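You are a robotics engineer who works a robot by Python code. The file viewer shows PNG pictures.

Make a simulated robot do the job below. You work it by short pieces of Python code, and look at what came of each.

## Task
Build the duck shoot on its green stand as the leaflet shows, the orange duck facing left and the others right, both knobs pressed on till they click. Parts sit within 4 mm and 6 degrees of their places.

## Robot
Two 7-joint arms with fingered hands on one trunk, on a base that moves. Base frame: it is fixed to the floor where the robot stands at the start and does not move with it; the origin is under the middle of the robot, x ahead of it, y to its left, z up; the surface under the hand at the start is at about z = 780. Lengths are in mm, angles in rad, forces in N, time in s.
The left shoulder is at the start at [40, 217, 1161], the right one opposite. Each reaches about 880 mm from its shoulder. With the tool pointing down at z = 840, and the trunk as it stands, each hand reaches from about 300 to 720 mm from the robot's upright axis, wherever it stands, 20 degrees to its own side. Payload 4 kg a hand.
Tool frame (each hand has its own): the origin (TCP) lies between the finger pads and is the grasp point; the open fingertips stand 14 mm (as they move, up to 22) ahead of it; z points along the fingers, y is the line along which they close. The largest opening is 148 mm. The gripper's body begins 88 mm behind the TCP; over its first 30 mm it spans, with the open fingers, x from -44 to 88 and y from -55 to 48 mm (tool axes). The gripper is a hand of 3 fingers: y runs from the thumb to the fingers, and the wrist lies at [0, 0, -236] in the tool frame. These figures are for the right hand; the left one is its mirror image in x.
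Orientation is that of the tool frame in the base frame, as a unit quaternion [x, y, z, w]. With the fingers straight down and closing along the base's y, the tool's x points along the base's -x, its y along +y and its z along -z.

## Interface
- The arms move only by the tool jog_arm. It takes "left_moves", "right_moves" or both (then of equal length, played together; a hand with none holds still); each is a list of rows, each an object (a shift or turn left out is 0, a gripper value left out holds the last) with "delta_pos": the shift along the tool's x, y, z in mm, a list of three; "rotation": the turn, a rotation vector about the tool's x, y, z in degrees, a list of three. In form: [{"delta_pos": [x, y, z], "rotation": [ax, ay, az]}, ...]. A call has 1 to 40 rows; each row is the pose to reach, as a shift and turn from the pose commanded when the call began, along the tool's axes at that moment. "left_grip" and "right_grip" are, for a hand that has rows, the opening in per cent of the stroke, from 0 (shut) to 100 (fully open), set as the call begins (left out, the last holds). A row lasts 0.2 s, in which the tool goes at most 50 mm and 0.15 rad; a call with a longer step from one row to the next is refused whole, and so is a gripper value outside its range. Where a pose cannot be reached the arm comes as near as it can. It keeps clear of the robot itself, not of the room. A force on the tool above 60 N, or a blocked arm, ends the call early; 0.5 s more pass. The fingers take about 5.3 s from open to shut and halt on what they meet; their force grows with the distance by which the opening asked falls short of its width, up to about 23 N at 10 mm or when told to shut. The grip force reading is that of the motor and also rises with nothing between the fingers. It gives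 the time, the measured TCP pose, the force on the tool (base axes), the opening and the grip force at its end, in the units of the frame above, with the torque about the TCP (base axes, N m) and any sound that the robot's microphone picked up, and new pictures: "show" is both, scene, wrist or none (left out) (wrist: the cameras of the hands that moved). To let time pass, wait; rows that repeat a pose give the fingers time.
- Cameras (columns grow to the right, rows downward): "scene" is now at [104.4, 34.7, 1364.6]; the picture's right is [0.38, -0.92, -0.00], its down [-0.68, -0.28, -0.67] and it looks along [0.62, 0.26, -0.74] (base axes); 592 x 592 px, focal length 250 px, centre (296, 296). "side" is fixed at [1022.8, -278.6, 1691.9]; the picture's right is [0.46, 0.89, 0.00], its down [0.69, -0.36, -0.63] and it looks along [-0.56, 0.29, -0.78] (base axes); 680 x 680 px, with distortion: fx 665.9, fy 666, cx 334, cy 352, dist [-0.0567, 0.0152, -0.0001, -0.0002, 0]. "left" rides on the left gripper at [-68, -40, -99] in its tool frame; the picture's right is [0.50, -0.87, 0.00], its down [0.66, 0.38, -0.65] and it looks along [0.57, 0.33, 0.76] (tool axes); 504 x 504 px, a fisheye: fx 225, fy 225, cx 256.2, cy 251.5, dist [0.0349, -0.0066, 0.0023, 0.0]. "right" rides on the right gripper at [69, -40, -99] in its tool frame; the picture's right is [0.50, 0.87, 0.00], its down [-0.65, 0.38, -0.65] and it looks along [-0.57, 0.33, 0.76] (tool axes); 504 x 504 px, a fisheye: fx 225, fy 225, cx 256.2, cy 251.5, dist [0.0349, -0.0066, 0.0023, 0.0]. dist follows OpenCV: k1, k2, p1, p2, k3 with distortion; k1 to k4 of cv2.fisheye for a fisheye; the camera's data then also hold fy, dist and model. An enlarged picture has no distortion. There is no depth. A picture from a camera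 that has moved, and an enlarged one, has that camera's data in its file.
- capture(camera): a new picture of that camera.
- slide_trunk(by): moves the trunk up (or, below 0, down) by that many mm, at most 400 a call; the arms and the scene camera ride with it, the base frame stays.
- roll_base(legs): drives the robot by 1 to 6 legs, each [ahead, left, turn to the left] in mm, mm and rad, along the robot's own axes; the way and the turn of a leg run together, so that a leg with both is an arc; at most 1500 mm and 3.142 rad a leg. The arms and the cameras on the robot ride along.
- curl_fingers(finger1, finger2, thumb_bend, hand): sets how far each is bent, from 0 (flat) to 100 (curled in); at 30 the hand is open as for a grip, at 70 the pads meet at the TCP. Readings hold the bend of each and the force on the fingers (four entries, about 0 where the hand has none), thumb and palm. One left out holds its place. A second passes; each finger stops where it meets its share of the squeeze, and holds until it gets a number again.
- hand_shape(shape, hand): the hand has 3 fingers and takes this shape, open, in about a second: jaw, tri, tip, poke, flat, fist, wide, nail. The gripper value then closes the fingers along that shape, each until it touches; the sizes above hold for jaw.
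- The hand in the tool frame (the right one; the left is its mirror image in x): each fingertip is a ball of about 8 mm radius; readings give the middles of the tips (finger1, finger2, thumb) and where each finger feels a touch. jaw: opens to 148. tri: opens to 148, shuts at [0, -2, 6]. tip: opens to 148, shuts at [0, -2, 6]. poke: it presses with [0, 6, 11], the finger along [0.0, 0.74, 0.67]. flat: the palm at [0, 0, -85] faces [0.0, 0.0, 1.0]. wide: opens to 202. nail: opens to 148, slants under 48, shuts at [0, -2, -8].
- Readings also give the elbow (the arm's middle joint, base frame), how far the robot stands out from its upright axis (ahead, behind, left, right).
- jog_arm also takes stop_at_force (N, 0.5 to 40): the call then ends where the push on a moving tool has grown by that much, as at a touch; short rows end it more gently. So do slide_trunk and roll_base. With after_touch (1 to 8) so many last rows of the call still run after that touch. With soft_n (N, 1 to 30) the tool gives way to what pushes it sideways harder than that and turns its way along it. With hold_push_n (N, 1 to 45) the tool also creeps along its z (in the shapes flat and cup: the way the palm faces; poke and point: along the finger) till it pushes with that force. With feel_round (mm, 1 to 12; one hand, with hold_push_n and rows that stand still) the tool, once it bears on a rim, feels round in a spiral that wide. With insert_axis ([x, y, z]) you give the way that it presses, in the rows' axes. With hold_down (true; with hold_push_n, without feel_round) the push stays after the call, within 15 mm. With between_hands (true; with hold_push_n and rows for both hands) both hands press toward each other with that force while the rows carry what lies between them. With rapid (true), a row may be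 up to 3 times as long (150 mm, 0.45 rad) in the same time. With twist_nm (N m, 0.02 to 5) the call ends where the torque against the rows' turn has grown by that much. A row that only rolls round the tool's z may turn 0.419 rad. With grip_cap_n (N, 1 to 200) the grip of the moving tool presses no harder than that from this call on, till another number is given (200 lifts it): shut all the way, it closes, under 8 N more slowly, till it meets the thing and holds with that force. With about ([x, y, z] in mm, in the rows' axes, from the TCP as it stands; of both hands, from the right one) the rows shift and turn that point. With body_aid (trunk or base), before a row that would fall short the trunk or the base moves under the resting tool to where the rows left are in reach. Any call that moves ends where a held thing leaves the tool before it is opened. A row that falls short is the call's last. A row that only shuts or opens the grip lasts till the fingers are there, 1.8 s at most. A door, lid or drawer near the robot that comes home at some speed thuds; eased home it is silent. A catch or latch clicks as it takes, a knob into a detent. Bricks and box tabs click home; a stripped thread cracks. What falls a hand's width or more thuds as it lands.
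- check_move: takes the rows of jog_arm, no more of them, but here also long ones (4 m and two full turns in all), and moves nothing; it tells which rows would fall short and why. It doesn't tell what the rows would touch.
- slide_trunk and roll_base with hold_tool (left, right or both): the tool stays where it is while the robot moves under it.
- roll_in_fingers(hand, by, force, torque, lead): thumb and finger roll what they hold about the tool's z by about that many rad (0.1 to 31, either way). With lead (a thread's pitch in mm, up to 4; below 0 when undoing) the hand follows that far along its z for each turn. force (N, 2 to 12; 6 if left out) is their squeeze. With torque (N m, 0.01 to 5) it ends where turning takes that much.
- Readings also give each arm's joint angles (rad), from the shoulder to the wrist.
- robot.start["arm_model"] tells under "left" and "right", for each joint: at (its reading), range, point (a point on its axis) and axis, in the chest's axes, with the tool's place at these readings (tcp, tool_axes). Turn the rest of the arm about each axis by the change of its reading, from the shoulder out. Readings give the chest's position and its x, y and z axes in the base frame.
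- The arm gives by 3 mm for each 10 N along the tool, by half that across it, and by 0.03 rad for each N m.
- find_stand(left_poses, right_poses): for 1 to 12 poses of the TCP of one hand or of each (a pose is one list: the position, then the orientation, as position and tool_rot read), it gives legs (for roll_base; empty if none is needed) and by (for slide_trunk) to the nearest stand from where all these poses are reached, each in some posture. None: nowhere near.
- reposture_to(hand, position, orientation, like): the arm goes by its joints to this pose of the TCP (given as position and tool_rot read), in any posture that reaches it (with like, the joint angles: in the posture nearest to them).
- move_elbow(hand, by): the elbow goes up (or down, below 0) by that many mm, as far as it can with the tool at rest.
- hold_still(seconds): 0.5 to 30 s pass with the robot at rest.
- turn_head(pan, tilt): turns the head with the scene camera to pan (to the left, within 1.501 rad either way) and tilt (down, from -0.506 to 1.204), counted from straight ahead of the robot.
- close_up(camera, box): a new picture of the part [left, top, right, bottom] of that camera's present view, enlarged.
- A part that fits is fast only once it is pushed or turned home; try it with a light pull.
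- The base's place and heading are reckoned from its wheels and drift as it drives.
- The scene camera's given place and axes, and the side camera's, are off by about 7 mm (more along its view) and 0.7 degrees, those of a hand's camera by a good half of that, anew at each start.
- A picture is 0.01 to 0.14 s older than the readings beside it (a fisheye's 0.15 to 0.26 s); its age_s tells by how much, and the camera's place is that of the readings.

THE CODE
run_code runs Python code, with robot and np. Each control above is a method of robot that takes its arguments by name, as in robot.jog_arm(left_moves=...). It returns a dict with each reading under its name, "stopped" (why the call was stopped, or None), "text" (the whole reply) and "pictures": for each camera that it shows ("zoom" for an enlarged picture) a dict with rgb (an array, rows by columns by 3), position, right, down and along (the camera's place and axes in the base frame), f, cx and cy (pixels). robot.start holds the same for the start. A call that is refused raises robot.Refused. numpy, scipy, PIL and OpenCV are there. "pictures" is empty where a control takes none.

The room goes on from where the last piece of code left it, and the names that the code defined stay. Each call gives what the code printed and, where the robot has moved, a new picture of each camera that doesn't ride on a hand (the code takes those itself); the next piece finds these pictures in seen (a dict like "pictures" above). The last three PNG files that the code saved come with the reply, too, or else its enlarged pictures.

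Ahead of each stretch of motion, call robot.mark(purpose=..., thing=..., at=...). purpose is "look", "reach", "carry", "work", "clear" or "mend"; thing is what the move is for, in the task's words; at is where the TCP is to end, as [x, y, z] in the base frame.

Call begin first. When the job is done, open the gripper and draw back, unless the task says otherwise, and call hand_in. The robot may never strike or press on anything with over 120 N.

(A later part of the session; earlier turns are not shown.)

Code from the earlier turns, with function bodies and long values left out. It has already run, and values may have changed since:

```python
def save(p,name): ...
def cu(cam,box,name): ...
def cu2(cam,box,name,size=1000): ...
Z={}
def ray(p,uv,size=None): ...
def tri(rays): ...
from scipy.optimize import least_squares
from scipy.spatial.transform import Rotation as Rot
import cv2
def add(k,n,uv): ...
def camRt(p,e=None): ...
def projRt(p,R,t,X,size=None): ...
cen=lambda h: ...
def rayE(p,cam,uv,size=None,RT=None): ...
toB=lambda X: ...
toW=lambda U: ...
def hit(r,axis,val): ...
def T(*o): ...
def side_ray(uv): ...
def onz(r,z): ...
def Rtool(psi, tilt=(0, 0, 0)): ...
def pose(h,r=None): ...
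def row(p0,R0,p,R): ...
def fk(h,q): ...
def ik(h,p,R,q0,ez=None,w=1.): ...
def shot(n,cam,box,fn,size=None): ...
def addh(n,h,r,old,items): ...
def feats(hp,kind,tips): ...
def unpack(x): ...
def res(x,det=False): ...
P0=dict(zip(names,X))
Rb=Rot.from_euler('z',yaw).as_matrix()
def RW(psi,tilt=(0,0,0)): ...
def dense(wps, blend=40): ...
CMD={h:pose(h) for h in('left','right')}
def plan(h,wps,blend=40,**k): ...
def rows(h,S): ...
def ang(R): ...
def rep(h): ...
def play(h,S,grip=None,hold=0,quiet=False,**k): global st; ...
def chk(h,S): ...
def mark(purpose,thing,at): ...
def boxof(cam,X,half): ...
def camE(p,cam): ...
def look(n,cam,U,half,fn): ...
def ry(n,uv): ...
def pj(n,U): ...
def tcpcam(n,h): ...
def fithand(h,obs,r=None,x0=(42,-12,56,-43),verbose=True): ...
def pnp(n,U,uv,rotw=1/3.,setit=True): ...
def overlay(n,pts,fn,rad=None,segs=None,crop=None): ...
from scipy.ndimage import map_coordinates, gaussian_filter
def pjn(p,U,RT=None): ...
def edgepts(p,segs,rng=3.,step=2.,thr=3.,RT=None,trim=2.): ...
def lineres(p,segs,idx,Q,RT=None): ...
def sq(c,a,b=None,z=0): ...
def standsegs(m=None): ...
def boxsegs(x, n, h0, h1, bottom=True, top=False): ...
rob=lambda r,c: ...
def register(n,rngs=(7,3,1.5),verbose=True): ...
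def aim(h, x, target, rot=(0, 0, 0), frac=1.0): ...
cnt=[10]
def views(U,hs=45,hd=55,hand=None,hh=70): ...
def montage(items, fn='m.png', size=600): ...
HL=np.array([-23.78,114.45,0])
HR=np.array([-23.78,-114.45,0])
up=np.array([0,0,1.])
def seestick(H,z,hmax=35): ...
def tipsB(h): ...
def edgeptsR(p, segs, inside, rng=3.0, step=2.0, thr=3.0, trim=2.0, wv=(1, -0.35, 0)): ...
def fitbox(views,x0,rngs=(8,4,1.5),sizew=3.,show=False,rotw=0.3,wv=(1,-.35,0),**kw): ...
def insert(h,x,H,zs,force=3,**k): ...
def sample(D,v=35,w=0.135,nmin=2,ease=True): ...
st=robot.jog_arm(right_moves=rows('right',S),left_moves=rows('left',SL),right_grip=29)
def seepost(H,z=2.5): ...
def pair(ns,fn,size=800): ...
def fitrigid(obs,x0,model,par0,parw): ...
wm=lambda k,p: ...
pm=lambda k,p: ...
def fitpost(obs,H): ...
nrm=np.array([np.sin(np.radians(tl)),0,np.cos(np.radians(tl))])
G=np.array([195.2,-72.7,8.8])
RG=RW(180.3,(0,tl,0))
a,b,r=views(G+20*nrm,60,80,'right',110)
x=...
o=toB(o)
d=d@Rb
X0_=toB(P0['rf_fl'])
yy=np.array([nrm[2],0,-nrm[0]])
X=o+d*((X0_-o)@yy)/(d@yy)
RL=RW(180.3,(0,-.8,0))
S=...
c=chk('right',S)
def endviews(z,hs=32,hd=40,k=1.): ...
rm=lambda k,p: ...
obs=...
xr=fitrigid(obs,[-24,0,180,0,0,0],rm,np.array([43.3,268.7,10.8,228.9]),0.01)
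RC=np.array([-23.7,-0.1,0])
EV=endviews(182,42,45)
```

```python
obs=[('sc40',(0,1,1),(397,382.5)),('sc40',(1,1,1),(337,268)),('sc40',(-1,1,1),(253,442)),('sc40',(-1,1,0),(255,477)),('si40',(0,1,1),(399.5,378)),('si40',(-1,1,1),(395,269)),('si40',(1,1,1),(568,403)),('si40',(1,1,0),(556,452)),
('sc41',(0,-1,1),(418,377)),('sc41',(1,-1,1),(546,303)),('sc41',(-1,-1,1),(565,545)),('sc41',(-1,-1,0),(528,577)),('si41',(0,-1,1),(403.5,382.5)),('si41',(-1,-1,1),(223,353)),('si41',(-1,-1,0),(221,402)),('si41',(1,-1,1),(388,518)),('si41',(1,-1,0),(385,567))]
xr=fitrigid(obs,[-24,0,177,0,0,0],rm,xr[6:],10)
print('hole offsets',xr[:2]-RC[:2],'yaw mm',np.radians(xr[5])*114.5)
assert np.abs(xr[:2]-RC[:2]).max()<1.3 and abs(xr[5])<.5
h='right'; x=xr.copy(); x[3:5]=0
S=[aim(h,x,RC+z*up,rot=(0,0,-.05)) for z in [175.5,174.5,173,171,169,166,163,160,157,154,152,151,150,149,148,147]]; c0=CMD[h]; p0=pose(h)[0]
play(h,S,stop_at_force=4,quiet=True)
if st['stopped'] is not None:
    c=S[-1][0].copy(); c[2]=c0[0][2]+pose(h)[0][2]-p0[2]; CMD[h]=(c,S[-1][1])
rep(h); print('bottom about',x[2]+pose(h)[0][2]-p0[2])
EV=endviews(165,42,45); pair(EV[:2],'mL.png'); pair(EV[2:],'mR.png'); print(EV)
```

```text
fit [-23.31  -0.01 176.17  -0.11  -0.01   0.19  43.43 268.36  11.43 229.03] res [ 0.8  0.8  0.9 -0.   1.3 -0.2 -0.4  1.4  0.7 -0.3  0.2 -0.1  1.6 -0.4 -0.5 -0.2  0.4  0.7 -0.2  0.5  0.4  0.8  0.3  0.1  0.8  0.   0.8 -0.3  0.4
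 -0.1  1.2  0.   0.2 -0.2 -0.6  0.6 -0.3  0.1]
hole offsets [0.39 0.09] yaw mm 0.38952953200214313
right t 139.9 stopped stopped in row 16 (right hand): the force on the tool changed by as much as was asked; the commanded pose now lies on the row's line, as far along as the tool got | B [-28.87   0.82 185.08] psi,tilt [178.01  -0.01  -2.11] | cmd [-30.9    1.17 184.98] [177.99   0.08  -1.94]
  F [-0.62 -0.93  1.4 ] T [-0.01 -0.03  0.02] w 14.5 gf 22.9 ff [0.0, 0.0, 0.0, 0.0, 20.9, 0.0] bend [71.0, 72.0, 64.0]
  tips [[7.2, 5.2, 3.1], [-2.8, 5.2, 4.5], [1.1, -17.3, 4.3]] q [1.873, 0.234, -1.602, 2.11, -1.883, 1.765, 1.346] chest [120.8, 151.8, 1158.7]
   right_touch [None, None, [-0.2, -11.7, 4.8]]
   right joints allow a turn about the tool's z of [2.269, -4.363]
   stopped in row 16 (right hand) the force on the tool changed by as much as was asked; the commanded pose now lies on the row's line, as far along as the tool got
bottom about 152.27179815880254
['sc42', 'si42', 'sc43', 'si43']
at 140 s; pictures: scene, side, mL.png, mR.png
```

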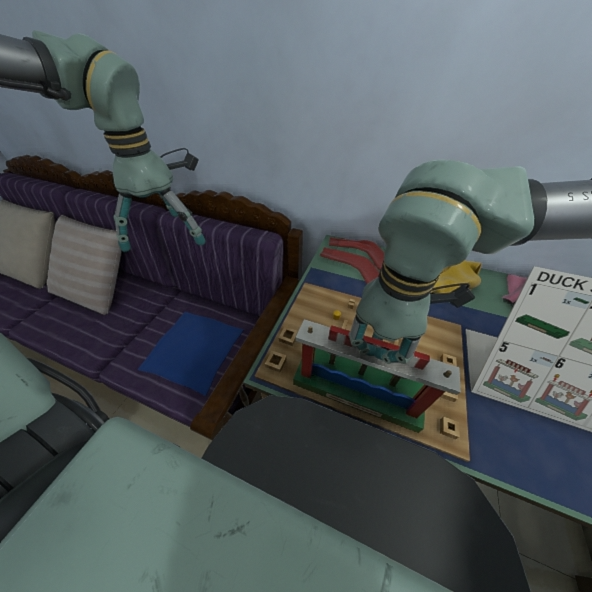

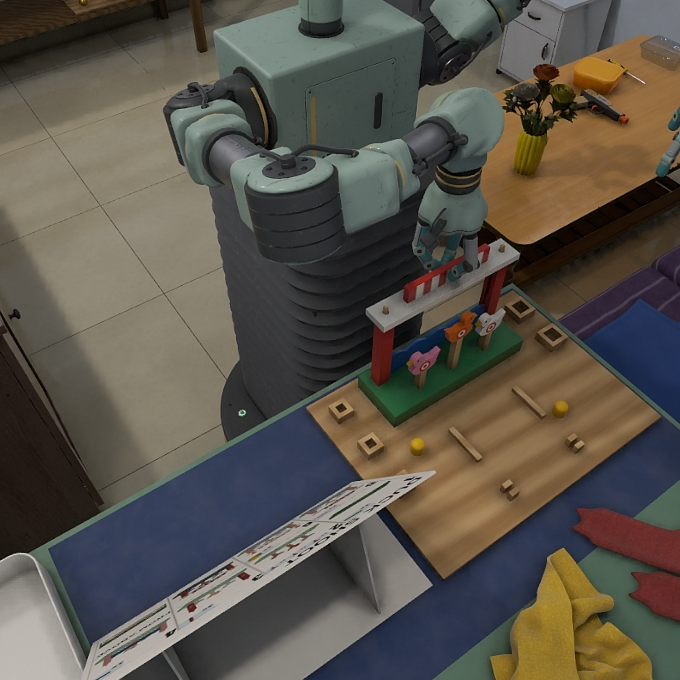

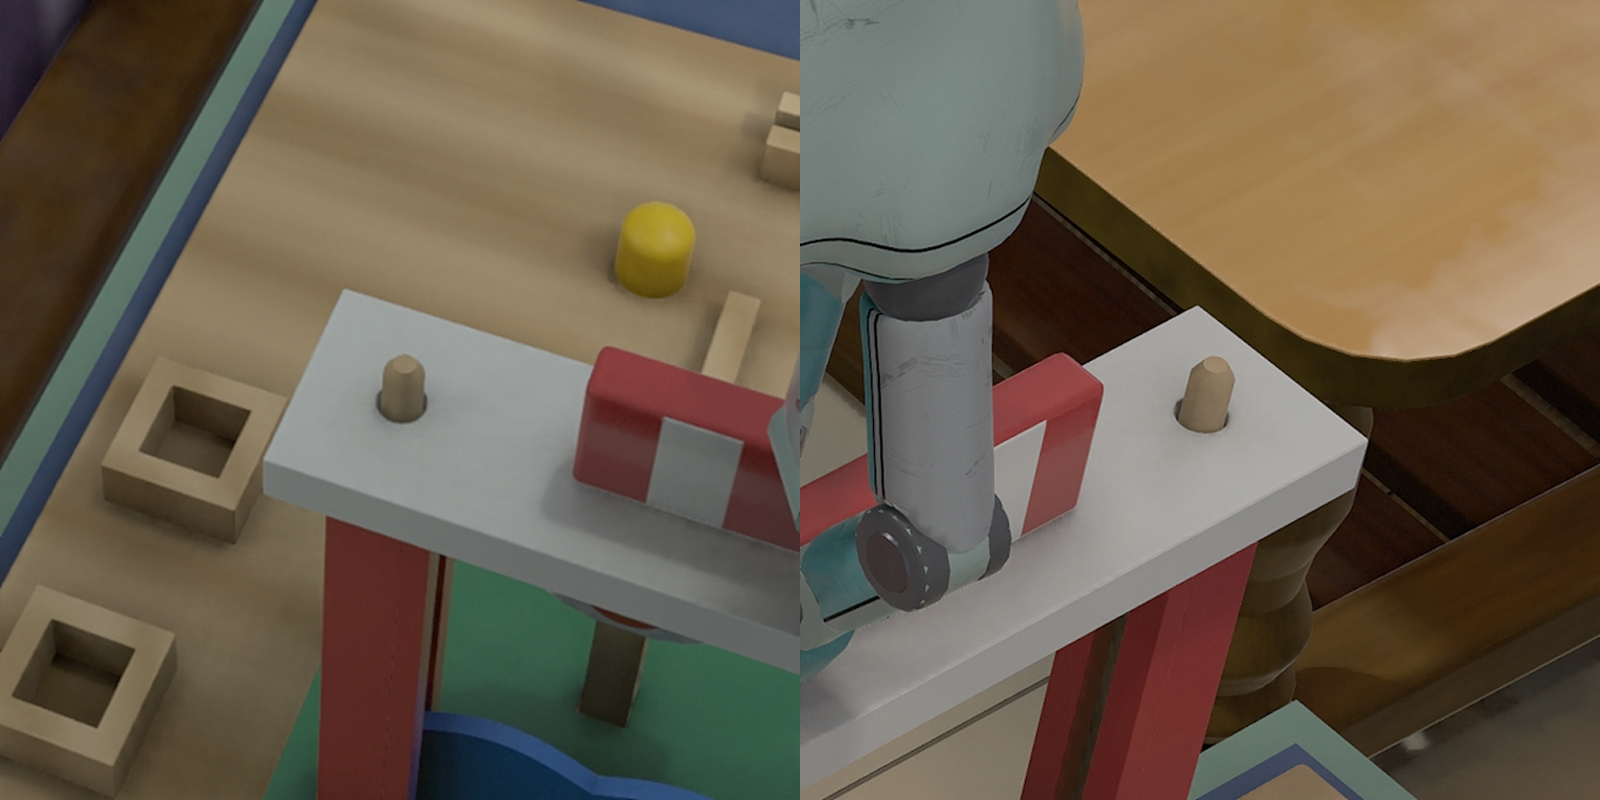

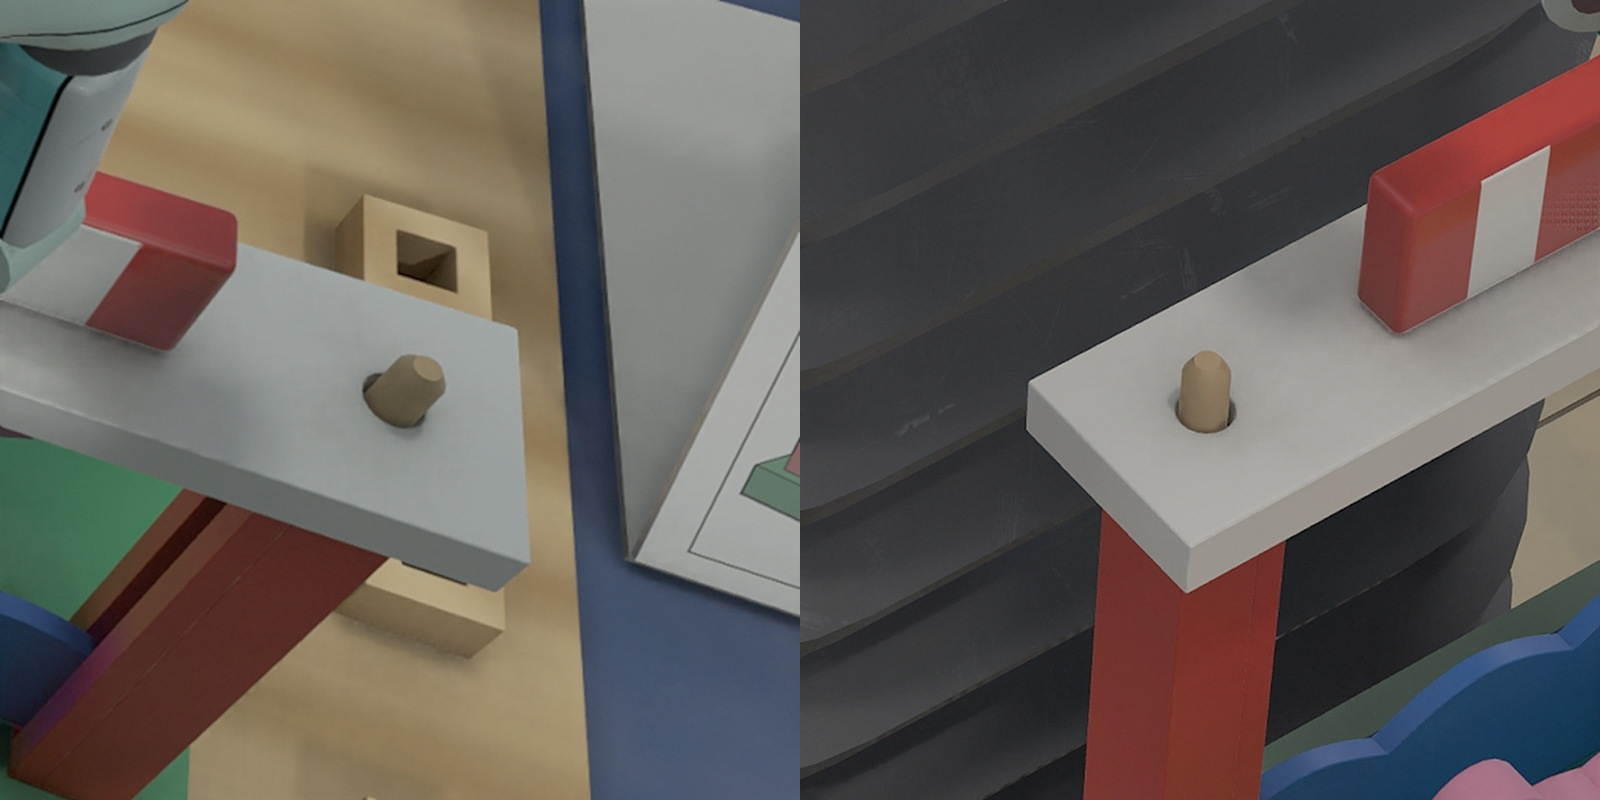

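```python
obs=[('sc42',(1,1,1),(344,290)),('sc42',(-1,1,1),(264,459)),('si42',(-1,1,1),(397,306)),('si42',(1,1,1),(567,440)),
('sc43',(1,-1,1),(517,328)),('sc43',(-1,-1,1),(531,564)),('si43',(-1,-1,1),(229,381)),('si43',(1,-1,1),(389,544))]
xr2=fitrigid(obs,[-24,0,150,0,0,0],rm,xr[6:],10)
pinL,e=T(('sc42',(403.5,362.5)),('si42',(414,364))); pinR,e2=T(('sc43',(426,369)),('si43',(407,359.5))); print(pinL,e,pinR,e2)
from scipy.ndimage import label
def knobpts(x,dim):
    Rk,hc,hd=dim; q=np.linspace(0,2*np.pi,72,endpoint=False); prof=[(Rk,0)]+[(Rk*np.cos(t),hc+hd*np.sin(t)) for t in np.linspace(0,1.45,10)]
    X=np.concatenate([np.stack([r*np.cos(q),r*np.sin(q),np.full(72,z)],1) for r,z in prof])
    return X@Rot.from_rotvec(np.radians([x[3],x[4],0])).as_matrix().T+x[:3]
def ymask(n,U,k=3):
    im=cv2.resize(Z[n]['rgb'],None,fx=k,fy=k,interpolation=cv2.INTER_CUBIC).astype(float); im=gaussian_filter(im,(1.5,1.5,0))
    m=(im[...,2]<0.36*im[...,1])&(im[...,0]>im[...,1])&(im[...,1]>.62*im[...,0])&(im[...,0]>25)
    L,nl=label(m); c=(pjn(Z[n],U)[0]+.5)*k; best=None
    for i in range(1,nl+1):
        yy,xx=np.nonzero(L==i)
        if len(xx)<600: continue
        d=np.hypot(xx.mean()-c[0],yy.mean()-c[1])
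        if best is None or d<best[0]: best=(d,np.stack([(xx+.5)/k-.5,(yy+.5)/k-.5],1))
    return best[1]
TH=np.linspace(0,2*np.pi,48,endpoint=False); DIR=np.stack([np.cos(TH),np.sin(TH)])
KN={}; items=[]
for nm,U in(('R',(104,-135.5,-15)),('L',(181,99,-15))):
    ns=[]
    for cam,half in(('scene',30),('side',35)):
        n=cam[:2]+'k'+nm; look(n,cam,U,half,'a.png'); ns.append(n)
    ns=(['s_mid','s2_r','sikR'] if nm=='R' else ['s_mid','s2_l','sckL','sikL'])
    sup={n:(ymask(n,U)@DIR).max(0) for n in ns}
    f=lambda x:np.concatenate([(pjn(Z[n],knobpts(np.r_[x[:3],0,0],x[3:]))@DIR).max(0)-sup[n] for n in ns])
    s=least_squares(f,[U[0],U[1],-26,9.5,15,7],loss='soft_l1',f_scale=.5); KN[nm]=s.x; print(nm,s.x,np.median(abs(s.fun)))
    items+=[(n,U,130,None) for n in ns[-2:]]
montage(items,size=400)
```

```text
fit [-23.12   0.19 150.97  -0.03   0.1    0.14  43.36 268.36  11.43 229.03] res [ 0.5 -0.3  0.2  1.5  0.5 -0.2  0.8 -0.3  0.8  1.  -0.1 -0.1 -0.1 -0.8  1.3  0.8 -0.7 -0.1 -0.   0. ]
[-23.16 114.73 174.7 ] [0.37 0.37] [ -23.14 -114.38  174.25] [0.17 0.17]
R [ 102.51 -135.58  -30.26   10.57   18.92    2.91] 0.5241945365689684
L [180.35  98.94 -30.2   10.56  18.55   4.37] 0.4452971861295225
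at 140 s; pictures: m.png
```

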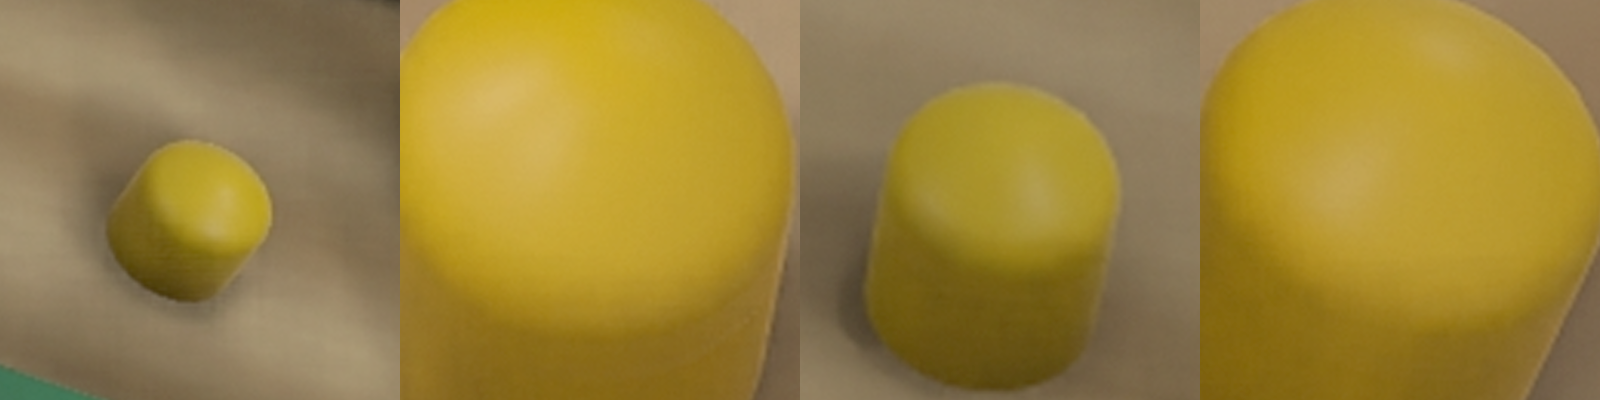

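```python
def knobedges(n,x,dim,rng):
    p=Z[n]; rgb=gaussian_filter(p['rgb'].astype(float),(.7,.7,0)); img=(rgb[...,0]+rgb[...,1])/2-1.6*rgb[...,2]
    Q=pjn(p,knobpts(x,dim)); hull=cv2.convexHull(Q.astype(np.float32))[:,0].astype(float); c=hull.mean(0); hull=np.r_[hull,hull[:1]]
    sl=np.r_[0,np.cumsum(np.linalg.norm(np.diff(hull,axis=0),axis=1))]; k=sl[-1]/70/2.2; rg=rng*max(1,k*.7); o=np.arange(-rg-1,rg+1.01,.25); out=[]
    at=lambda s:np.array([np.interp(s%sl[-1],sl,hull[:,0]),np.interp(s%sl[-1],sl,hull[:,1])])
    for s in np.linspace(0,sl[-1],90,endpoint=False):
        q=at(s); t=at(s+1.5)-at(s-1.5); t/=np.linalg.norm(t); nn=np.array([-t[1],t[0]]); nn*=np.sign((q-c)@nn)
        pr=map_coordinates(img,(q+o[:,None]*nn).T[::-1],order=1); g=-(pr[6:]-pr[:-6])/1.5; oo=o[3:-3]; j=int(np.argmax(g))
        if g[j]<5 or j<2 or j>len(g)-3: continue
        w=np.clip(g-.7*g[j],0,None); e=q+nn*(oo@w/w.sum())
        co=np.array([map_coordinates(rgb[...,i],(e+2.5*nn)[::-1,None],order=1)[0] for i in range(3)])
        if co[1]>1.12*co[0] and co[2]>1.05*co[0]: continue
        out.append(np.r_[e,nn])
    return np.array(out).reshape(-1,4)
def fitknob(ns,x0,dim,free_dim=False,tiltw=.3,rngs=(5,3,1.5)):
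    x=np.r_[x0,dim].astype(float)
    for rng in rngs:
        D={n:knobedges(n,x[:5],x[5:],rng) for n in ns}
        def f(x):
            K=knobpts(x[:5],x[5:]); r=[rob((pjn(Z[n],K)@D[n][:,2:].T).max(0)-(D[n][:,:2]*D[n][:,2:]).sum(1),max(.6,rng/3)) for n in ns if len(D[n])]
            return np.concatenate(r+[(x[3:5]-x0[3:5])*tiltw,(x[5:]-dim)*(0.01 if free_dim else 100)])
        s=least_squares(f,x,diff_step=None); x=s.x
    print('knob',x,[len(D[n]) for n in ns],np.median(abs(s.fun)).round(2),'sd',np.sqrt(np.diag(np.linalg.pinv(s.jac.T@s.jac)))[:5]*.5); return x
def knobsegs(n,x):
    K=knobpts(x[:5],x[5:]); ii=cv2.convexHull(pjn(Z[n],K).astype(np.float32),returnPoints=False)[:,0]
    return [(K[i],K[j]) for i,j in zip(ii,np.roll(ii,-1))]
kR=fitknob(['s_mid','s2_r','sckR','sikR'],np.array([103,-135.5,-27.5,0,0]),np.array([10,16,6.]),True,100)
kL=fitknob(['s_mid','s2_l','sckL','sikL'],np.array([180.5,99,-27.5,0,0]),np.array([10,16,6.]),True,100)
montage([('sckR',kR[:3]+12*up,100,knobsegs('sckR',kR)),('sikR',kR[:3]+12*up,220,knobsegs('sikR',kR)),('sckL',kL[:3]+12*up,100,knobsegs('sckL',kL)),('sikL',kL[:3]+12*up,220,knobsegs('sikL',kL))],size=400)
```

```text
knob [ 102.46 -135.58  -29.96   -0.     -0.     10.82   17.49    6.26] [90, 90, 1, 90] 0.36 sd [0.02 0.02 0.06 0.   0.  ]
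knob [180.33  98.94 -29.62   0.    -0.    10.78  17.08   6.97] [90, 90, 90, 90] 0.41 sd [0.02 0.02 0.06 0.   0.  ]
at 140 s; pictures: m.png
```

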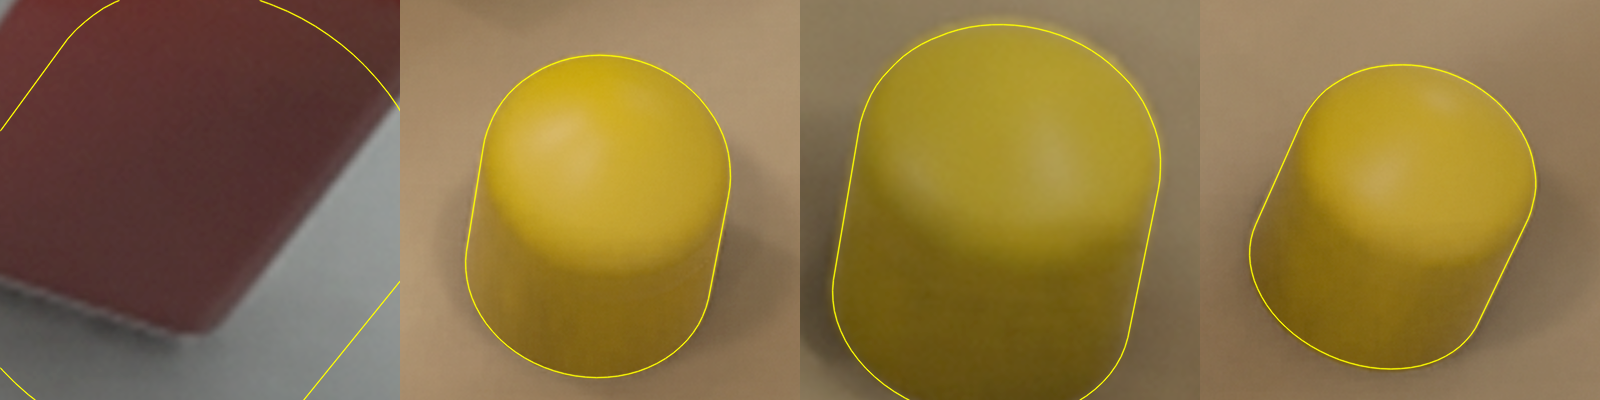

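```python
KD=np.array([10.8,17.2,6.7])
mark('clear','roof with the striped sign',toW((-30,1,222)))
play('right',[CMD['right']],grip=26,quiet=True)
CMD['right']=(toW((-29.8,1,184.5)),CMD['right'][1])
mark('reach','right yellow knob',toW((102.5,-135.6,-12.3)))
RK=RW(186)
S=plan('right',[(toW((-31,1,232)),CMD['right'][1]),(toW((102.5,-135.6,205)),RK),(toW((102.5,-135.6,16)),RK)],blend=[24,55],v=30)
c=chk('right',S+[(toW((102.5,-135.6,-12)),RK)]); assert c.startswith('every'),c
play('right',S); print('elbow',toB(st['right_elbow']))
a,b,r=views((102.5,-135.6,10),40,55,'right',100)
```

```text
right t 145.1 stopped None | B [ 102.77 -135.12   16.18] psi,tilt [185.9    0.16   0.16] | cmd [ 102.5 -135.6   16. ] [186.   0.   0.]
  F [-1.24 -0.24  0.6 ] T [ 0.04  0.   -0.04] w 37.7 gf 0.0 ff [0.0, 0.1, 0.0, 0.0, 0.0, 0.1] bend [60.0, 60.0, 60.0]
  tips [[23.3, 14.0, 5.8], [-23.0, 13.9, 6.3], [-0.1, -27.1, 6.0]] q [1.585, 0.538, -1.868, 1.798, -2.073, 1.524, 0.717] chest [121.3, 150.7, 1158.8]
   right joints allow a turn about the tool's z of [2.793, -3.84]
elbow [ -11.74 -381.69  336.18]
reg sc44 [ 0.05  0.25 -0.03  0.14 -0.02  0.08] n 25 med 0.07
reg si44 [0. 0. 0. 0. 0. 0.] n 0 med 0.0
reg ri44 [ 0.  0.  0. -0. -0.  0.] n 0 med 0.0
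at 145 s; pictures: scene, side, a.png, b.png, c.png
```

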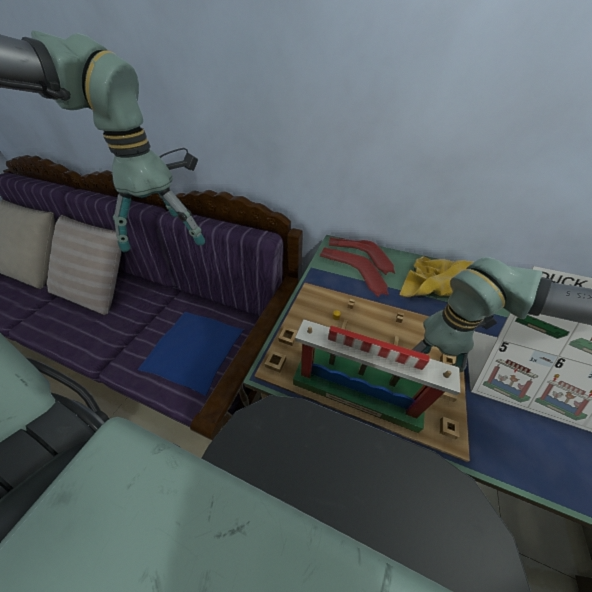

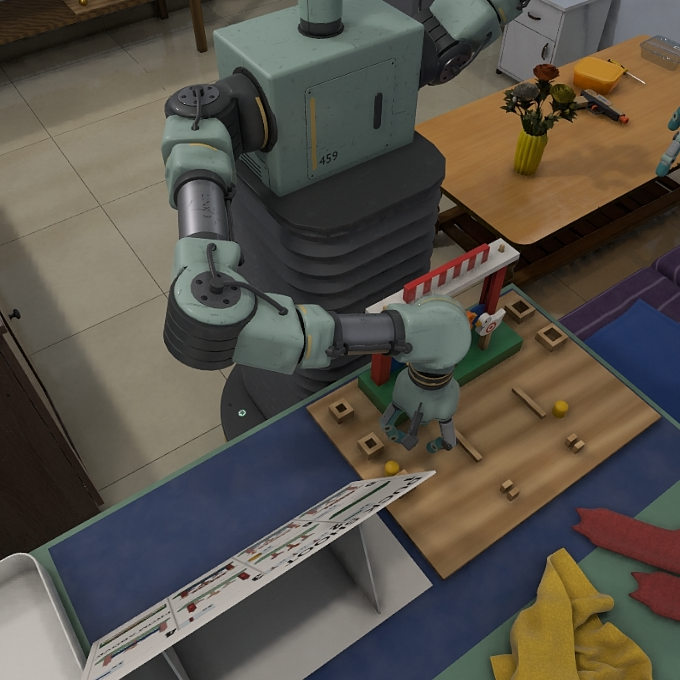

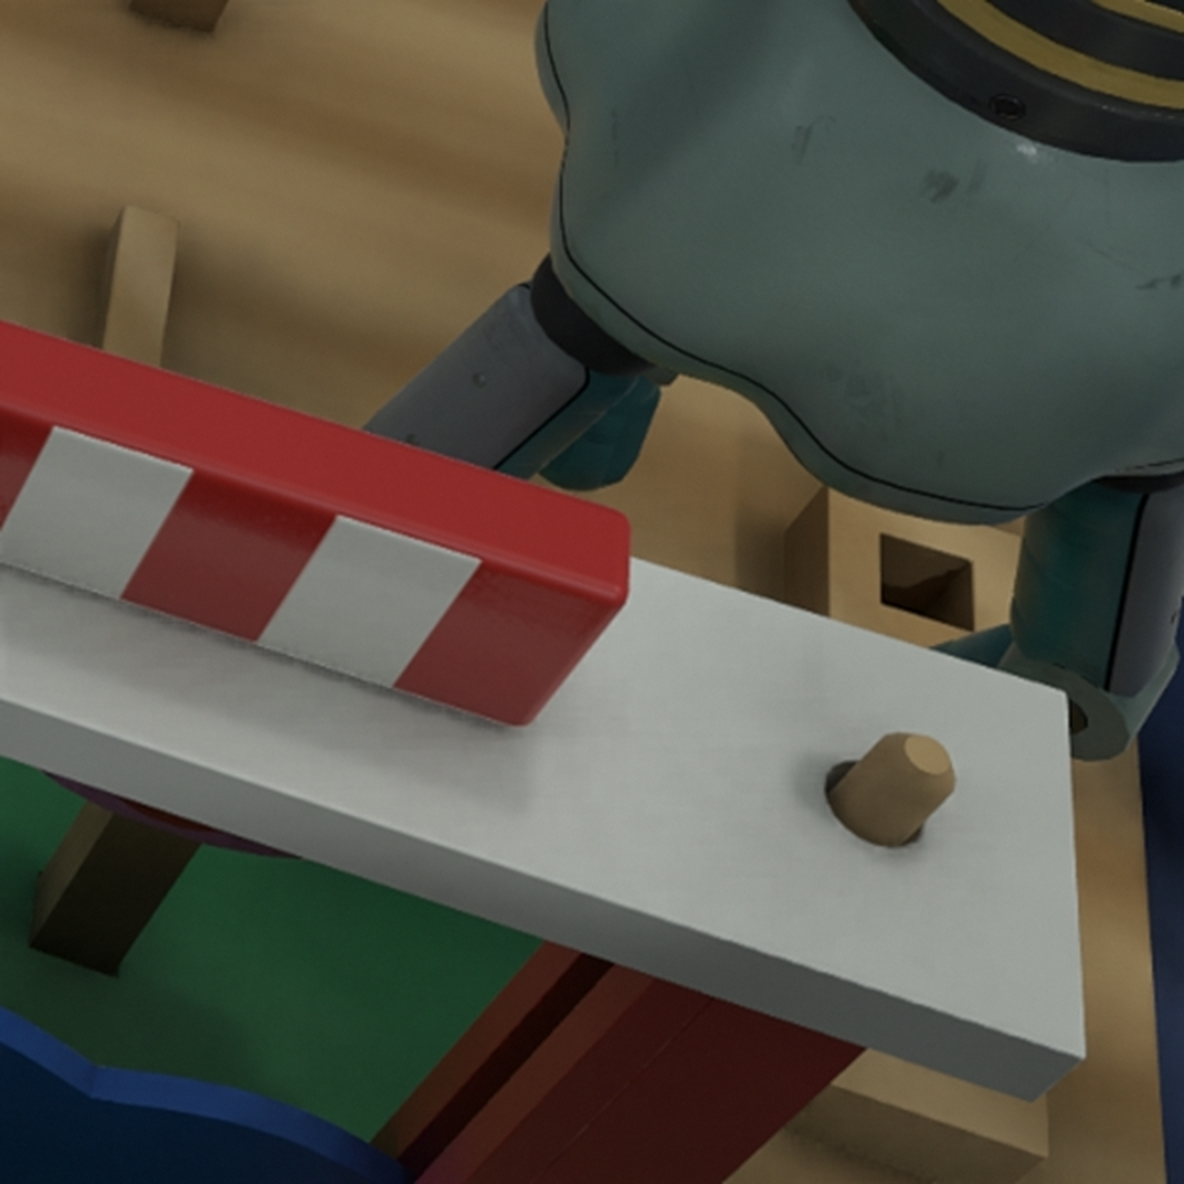

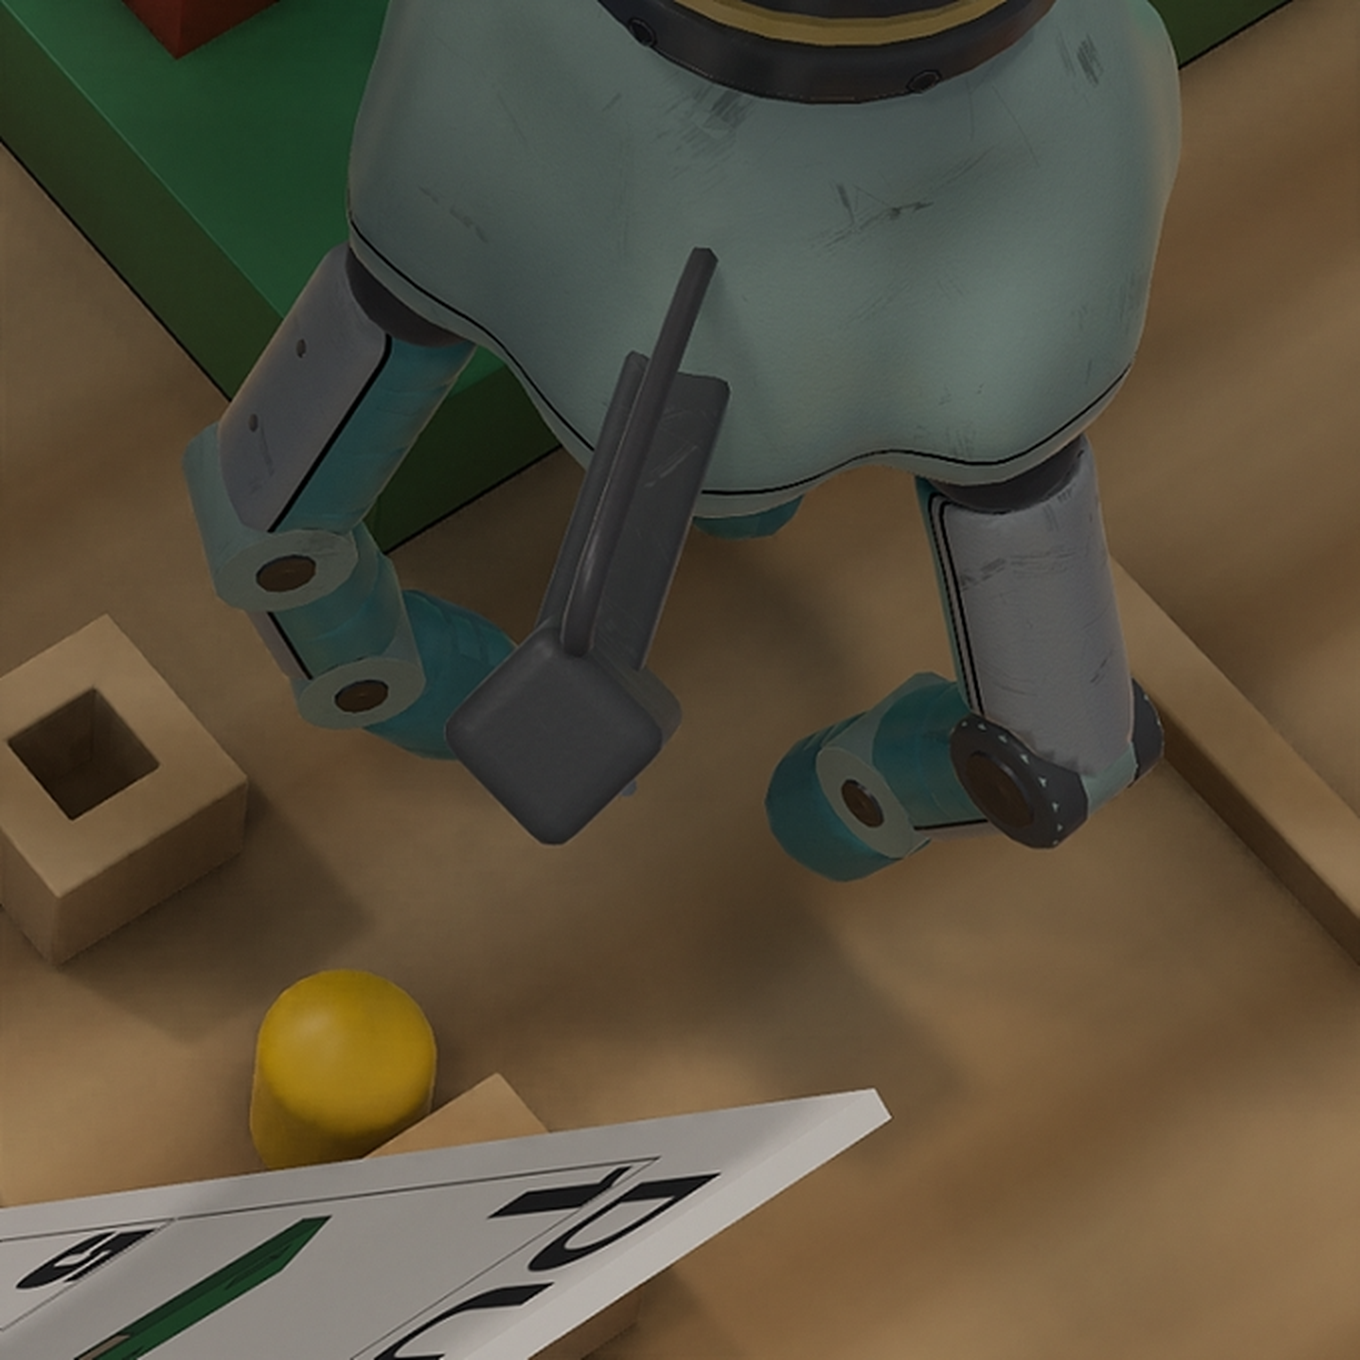

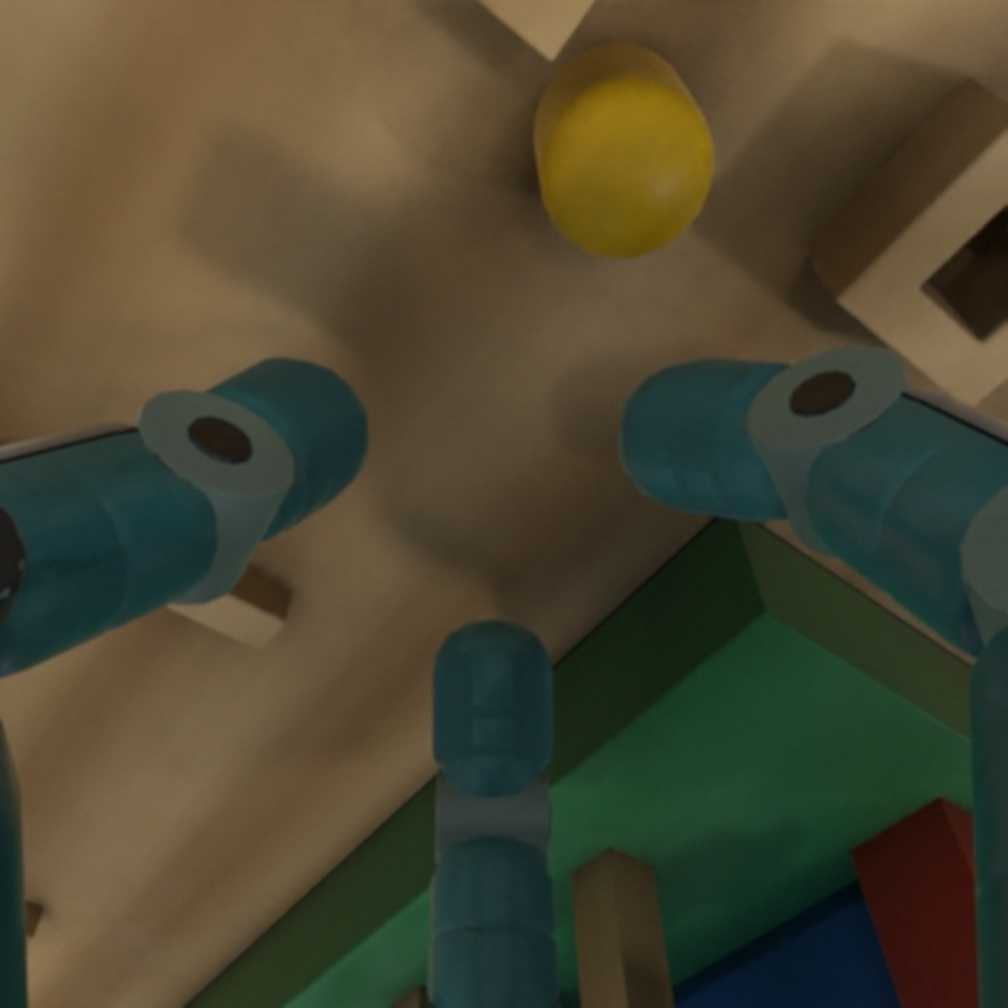

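```python
names=views(np.array([108,-165,-15.]),60,70,'right',120)
print(names)
```

```text
reg sc45 [ 0.28 -0.2  -0.32 -0.17  0.06  0.2 ] n 43 med 0.17
no edges si45
no edges ri45
['sc45', 'si45', 'ri45']
at 145 s; pictures: a.png, b.png, c.png
```

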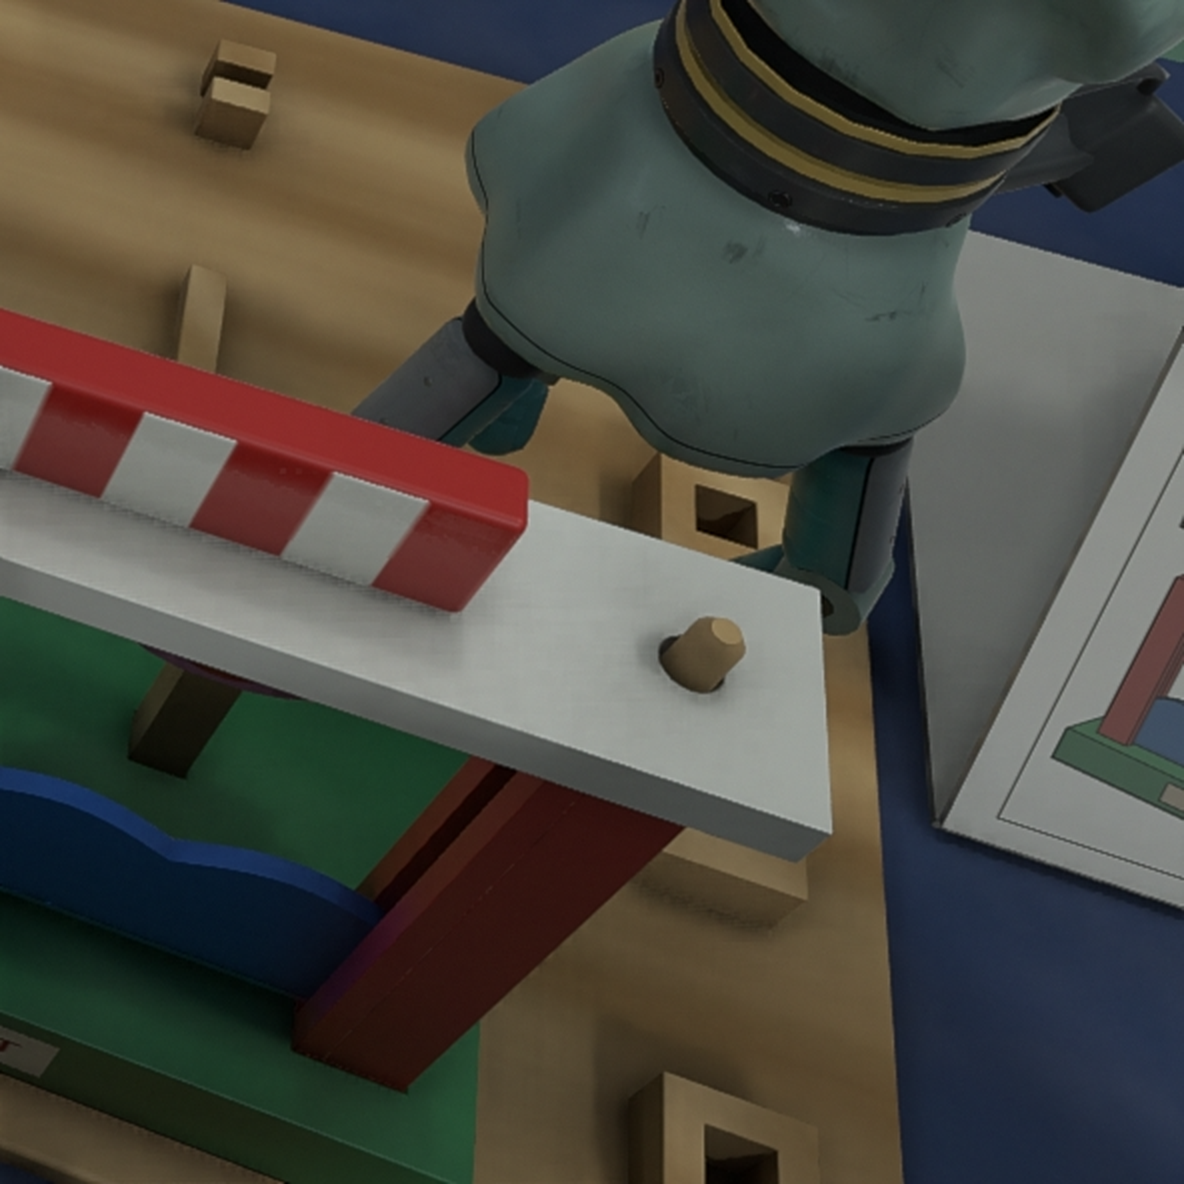

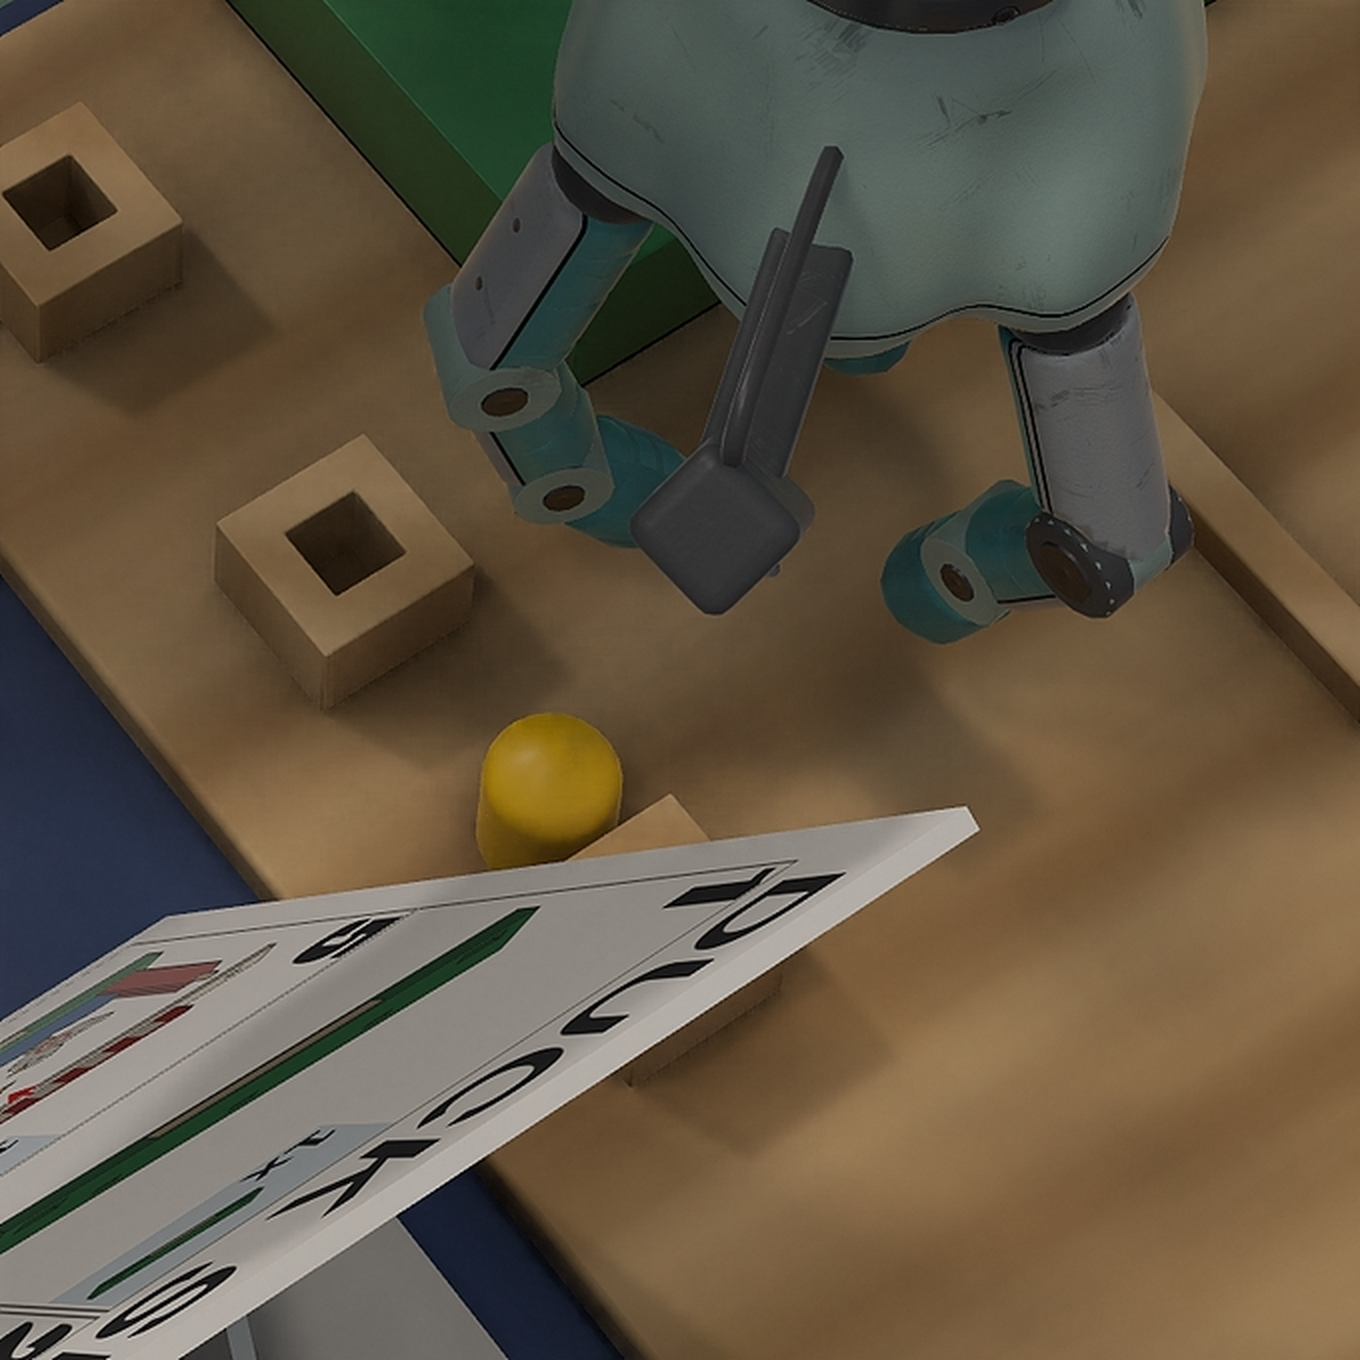

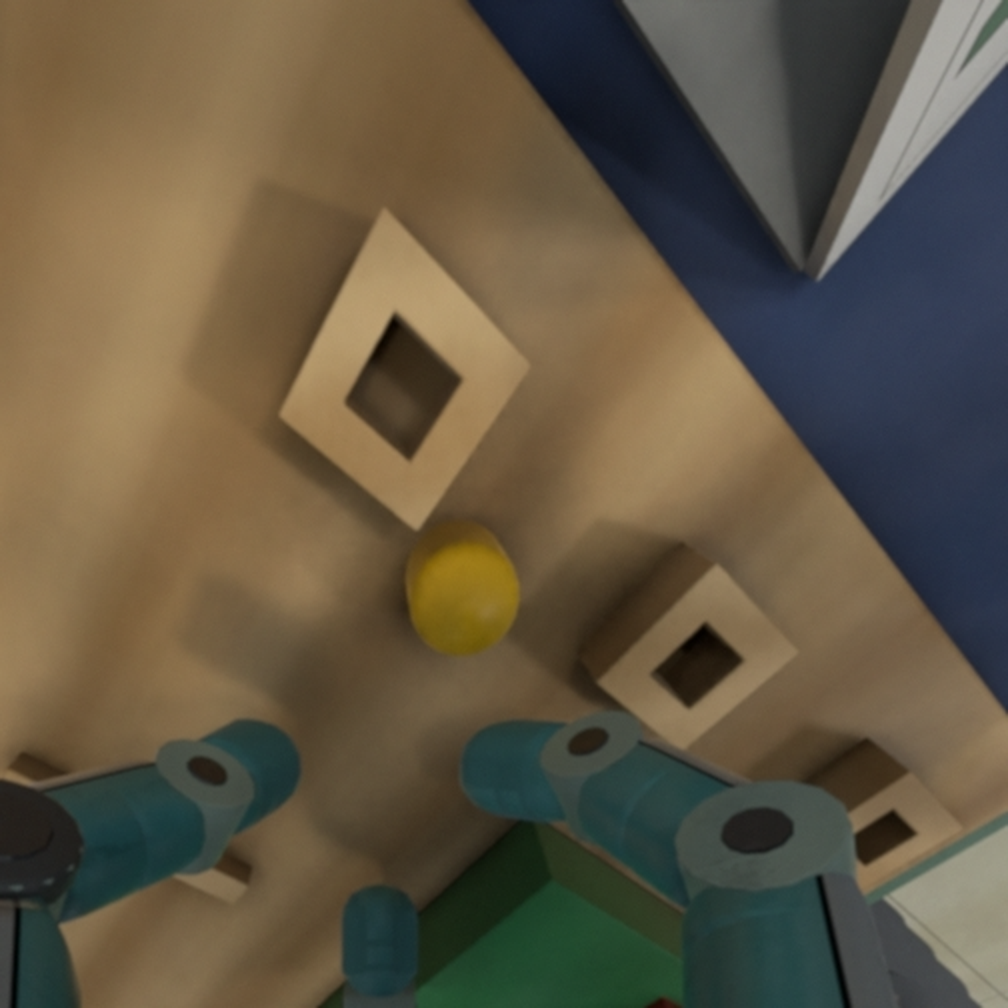

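```python
for n,pts in [('si45',[(363,434),(215,524),(327,654),(474,564),(672,794)]),('ri45',[(385,208),(279,413),(418,531),(531,364),(717,563),(596,682),(797,652),(685,749)])]:
    for p in pts:
        print(n,p,np.round(hit(ry(n,p),2,-12.4),1))
print(T(('si45',(552,770)),('ri45',(464,603))))
print(hit(ry('si45',(552,783)),2,-12.5), hit(ry('ri45',(463,598)),2,-12.5))
print(KD)
print(st.keys() if isinstance(st,dict) else st)
print(pose('right'))
```

```text
si45 (363, 434) [  44.9 -179.6  -12.4]
si45 (215, 524) [  45.  -209.1  -12.4]
si45 (327, 654) [  74.3 -208.5  -12.4]
si45 (474, 564) [  74.5 -179.6  -12.4]
si45 (672, 794) [ 124.8 -179.3  -12.4]
ri45 (385, 208) [ 155.8 -208.3  -12.4]
ri45 (279, 413) [ 156.2 -179.7  -12.4]
ri45 (418, 531) [ 127.  -179.5  -12.4]
ri45 (531, 364) [ 127.3 -208.4  -12.4]
ri45 (717, 563) [  78.  -208.4  -12.4]
ri45 (596, 682) [  78.2 -179.3  -12.4]
ri45 (797, 652) [  49.5 -208.   -12.4]
ri45 (685, 749) [  48.8 -180.5  -12.4]
(array([  88.44, -165.36,  -76.89]), array([3.92, 3.92]))
[ 112.65 -193.37  -12.5 ] [ 112.52 -175.53  -12.5 ]
[10.8 17.2  6.7]
dict_keys(['stopped', 'text', 'clock', 'left_position', 'left_tool_rot', 'left_ft_force', 'left_wrist_torque', 'left_gripper_width', 'left_grip_force', 'left_shape', 'left_bend', 'left_finger forces', 'left_fingertips', 'left_joint angles', 'left_elbow', 'right_position', 'right_tool_rot', 'right_ft_force', 'right_wrist_torque', 'right_gripper_width', 'right_grip_force', 'right_shape', 'right_bend', 'right_finger forces', 'right_fingertips', 'right_joint angles', 'right_elbow', "right joints allow a turn about the tool's z of", 'trunk travel left (down, up)', 'robot x, y, heading', 'stands out', 'chest position', 'chest axes', 'head pan, tilt', 'pictures'])
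(array([611.8,  80.3, 837.3]), array([[ 0.23, -0.97, -0.  ],
       [-0.97, -0.23,  0.  ],
       [-0.  ,  0.  , -1.  ]]))
at 145 s; pictures: none, as the robot has not moved
```

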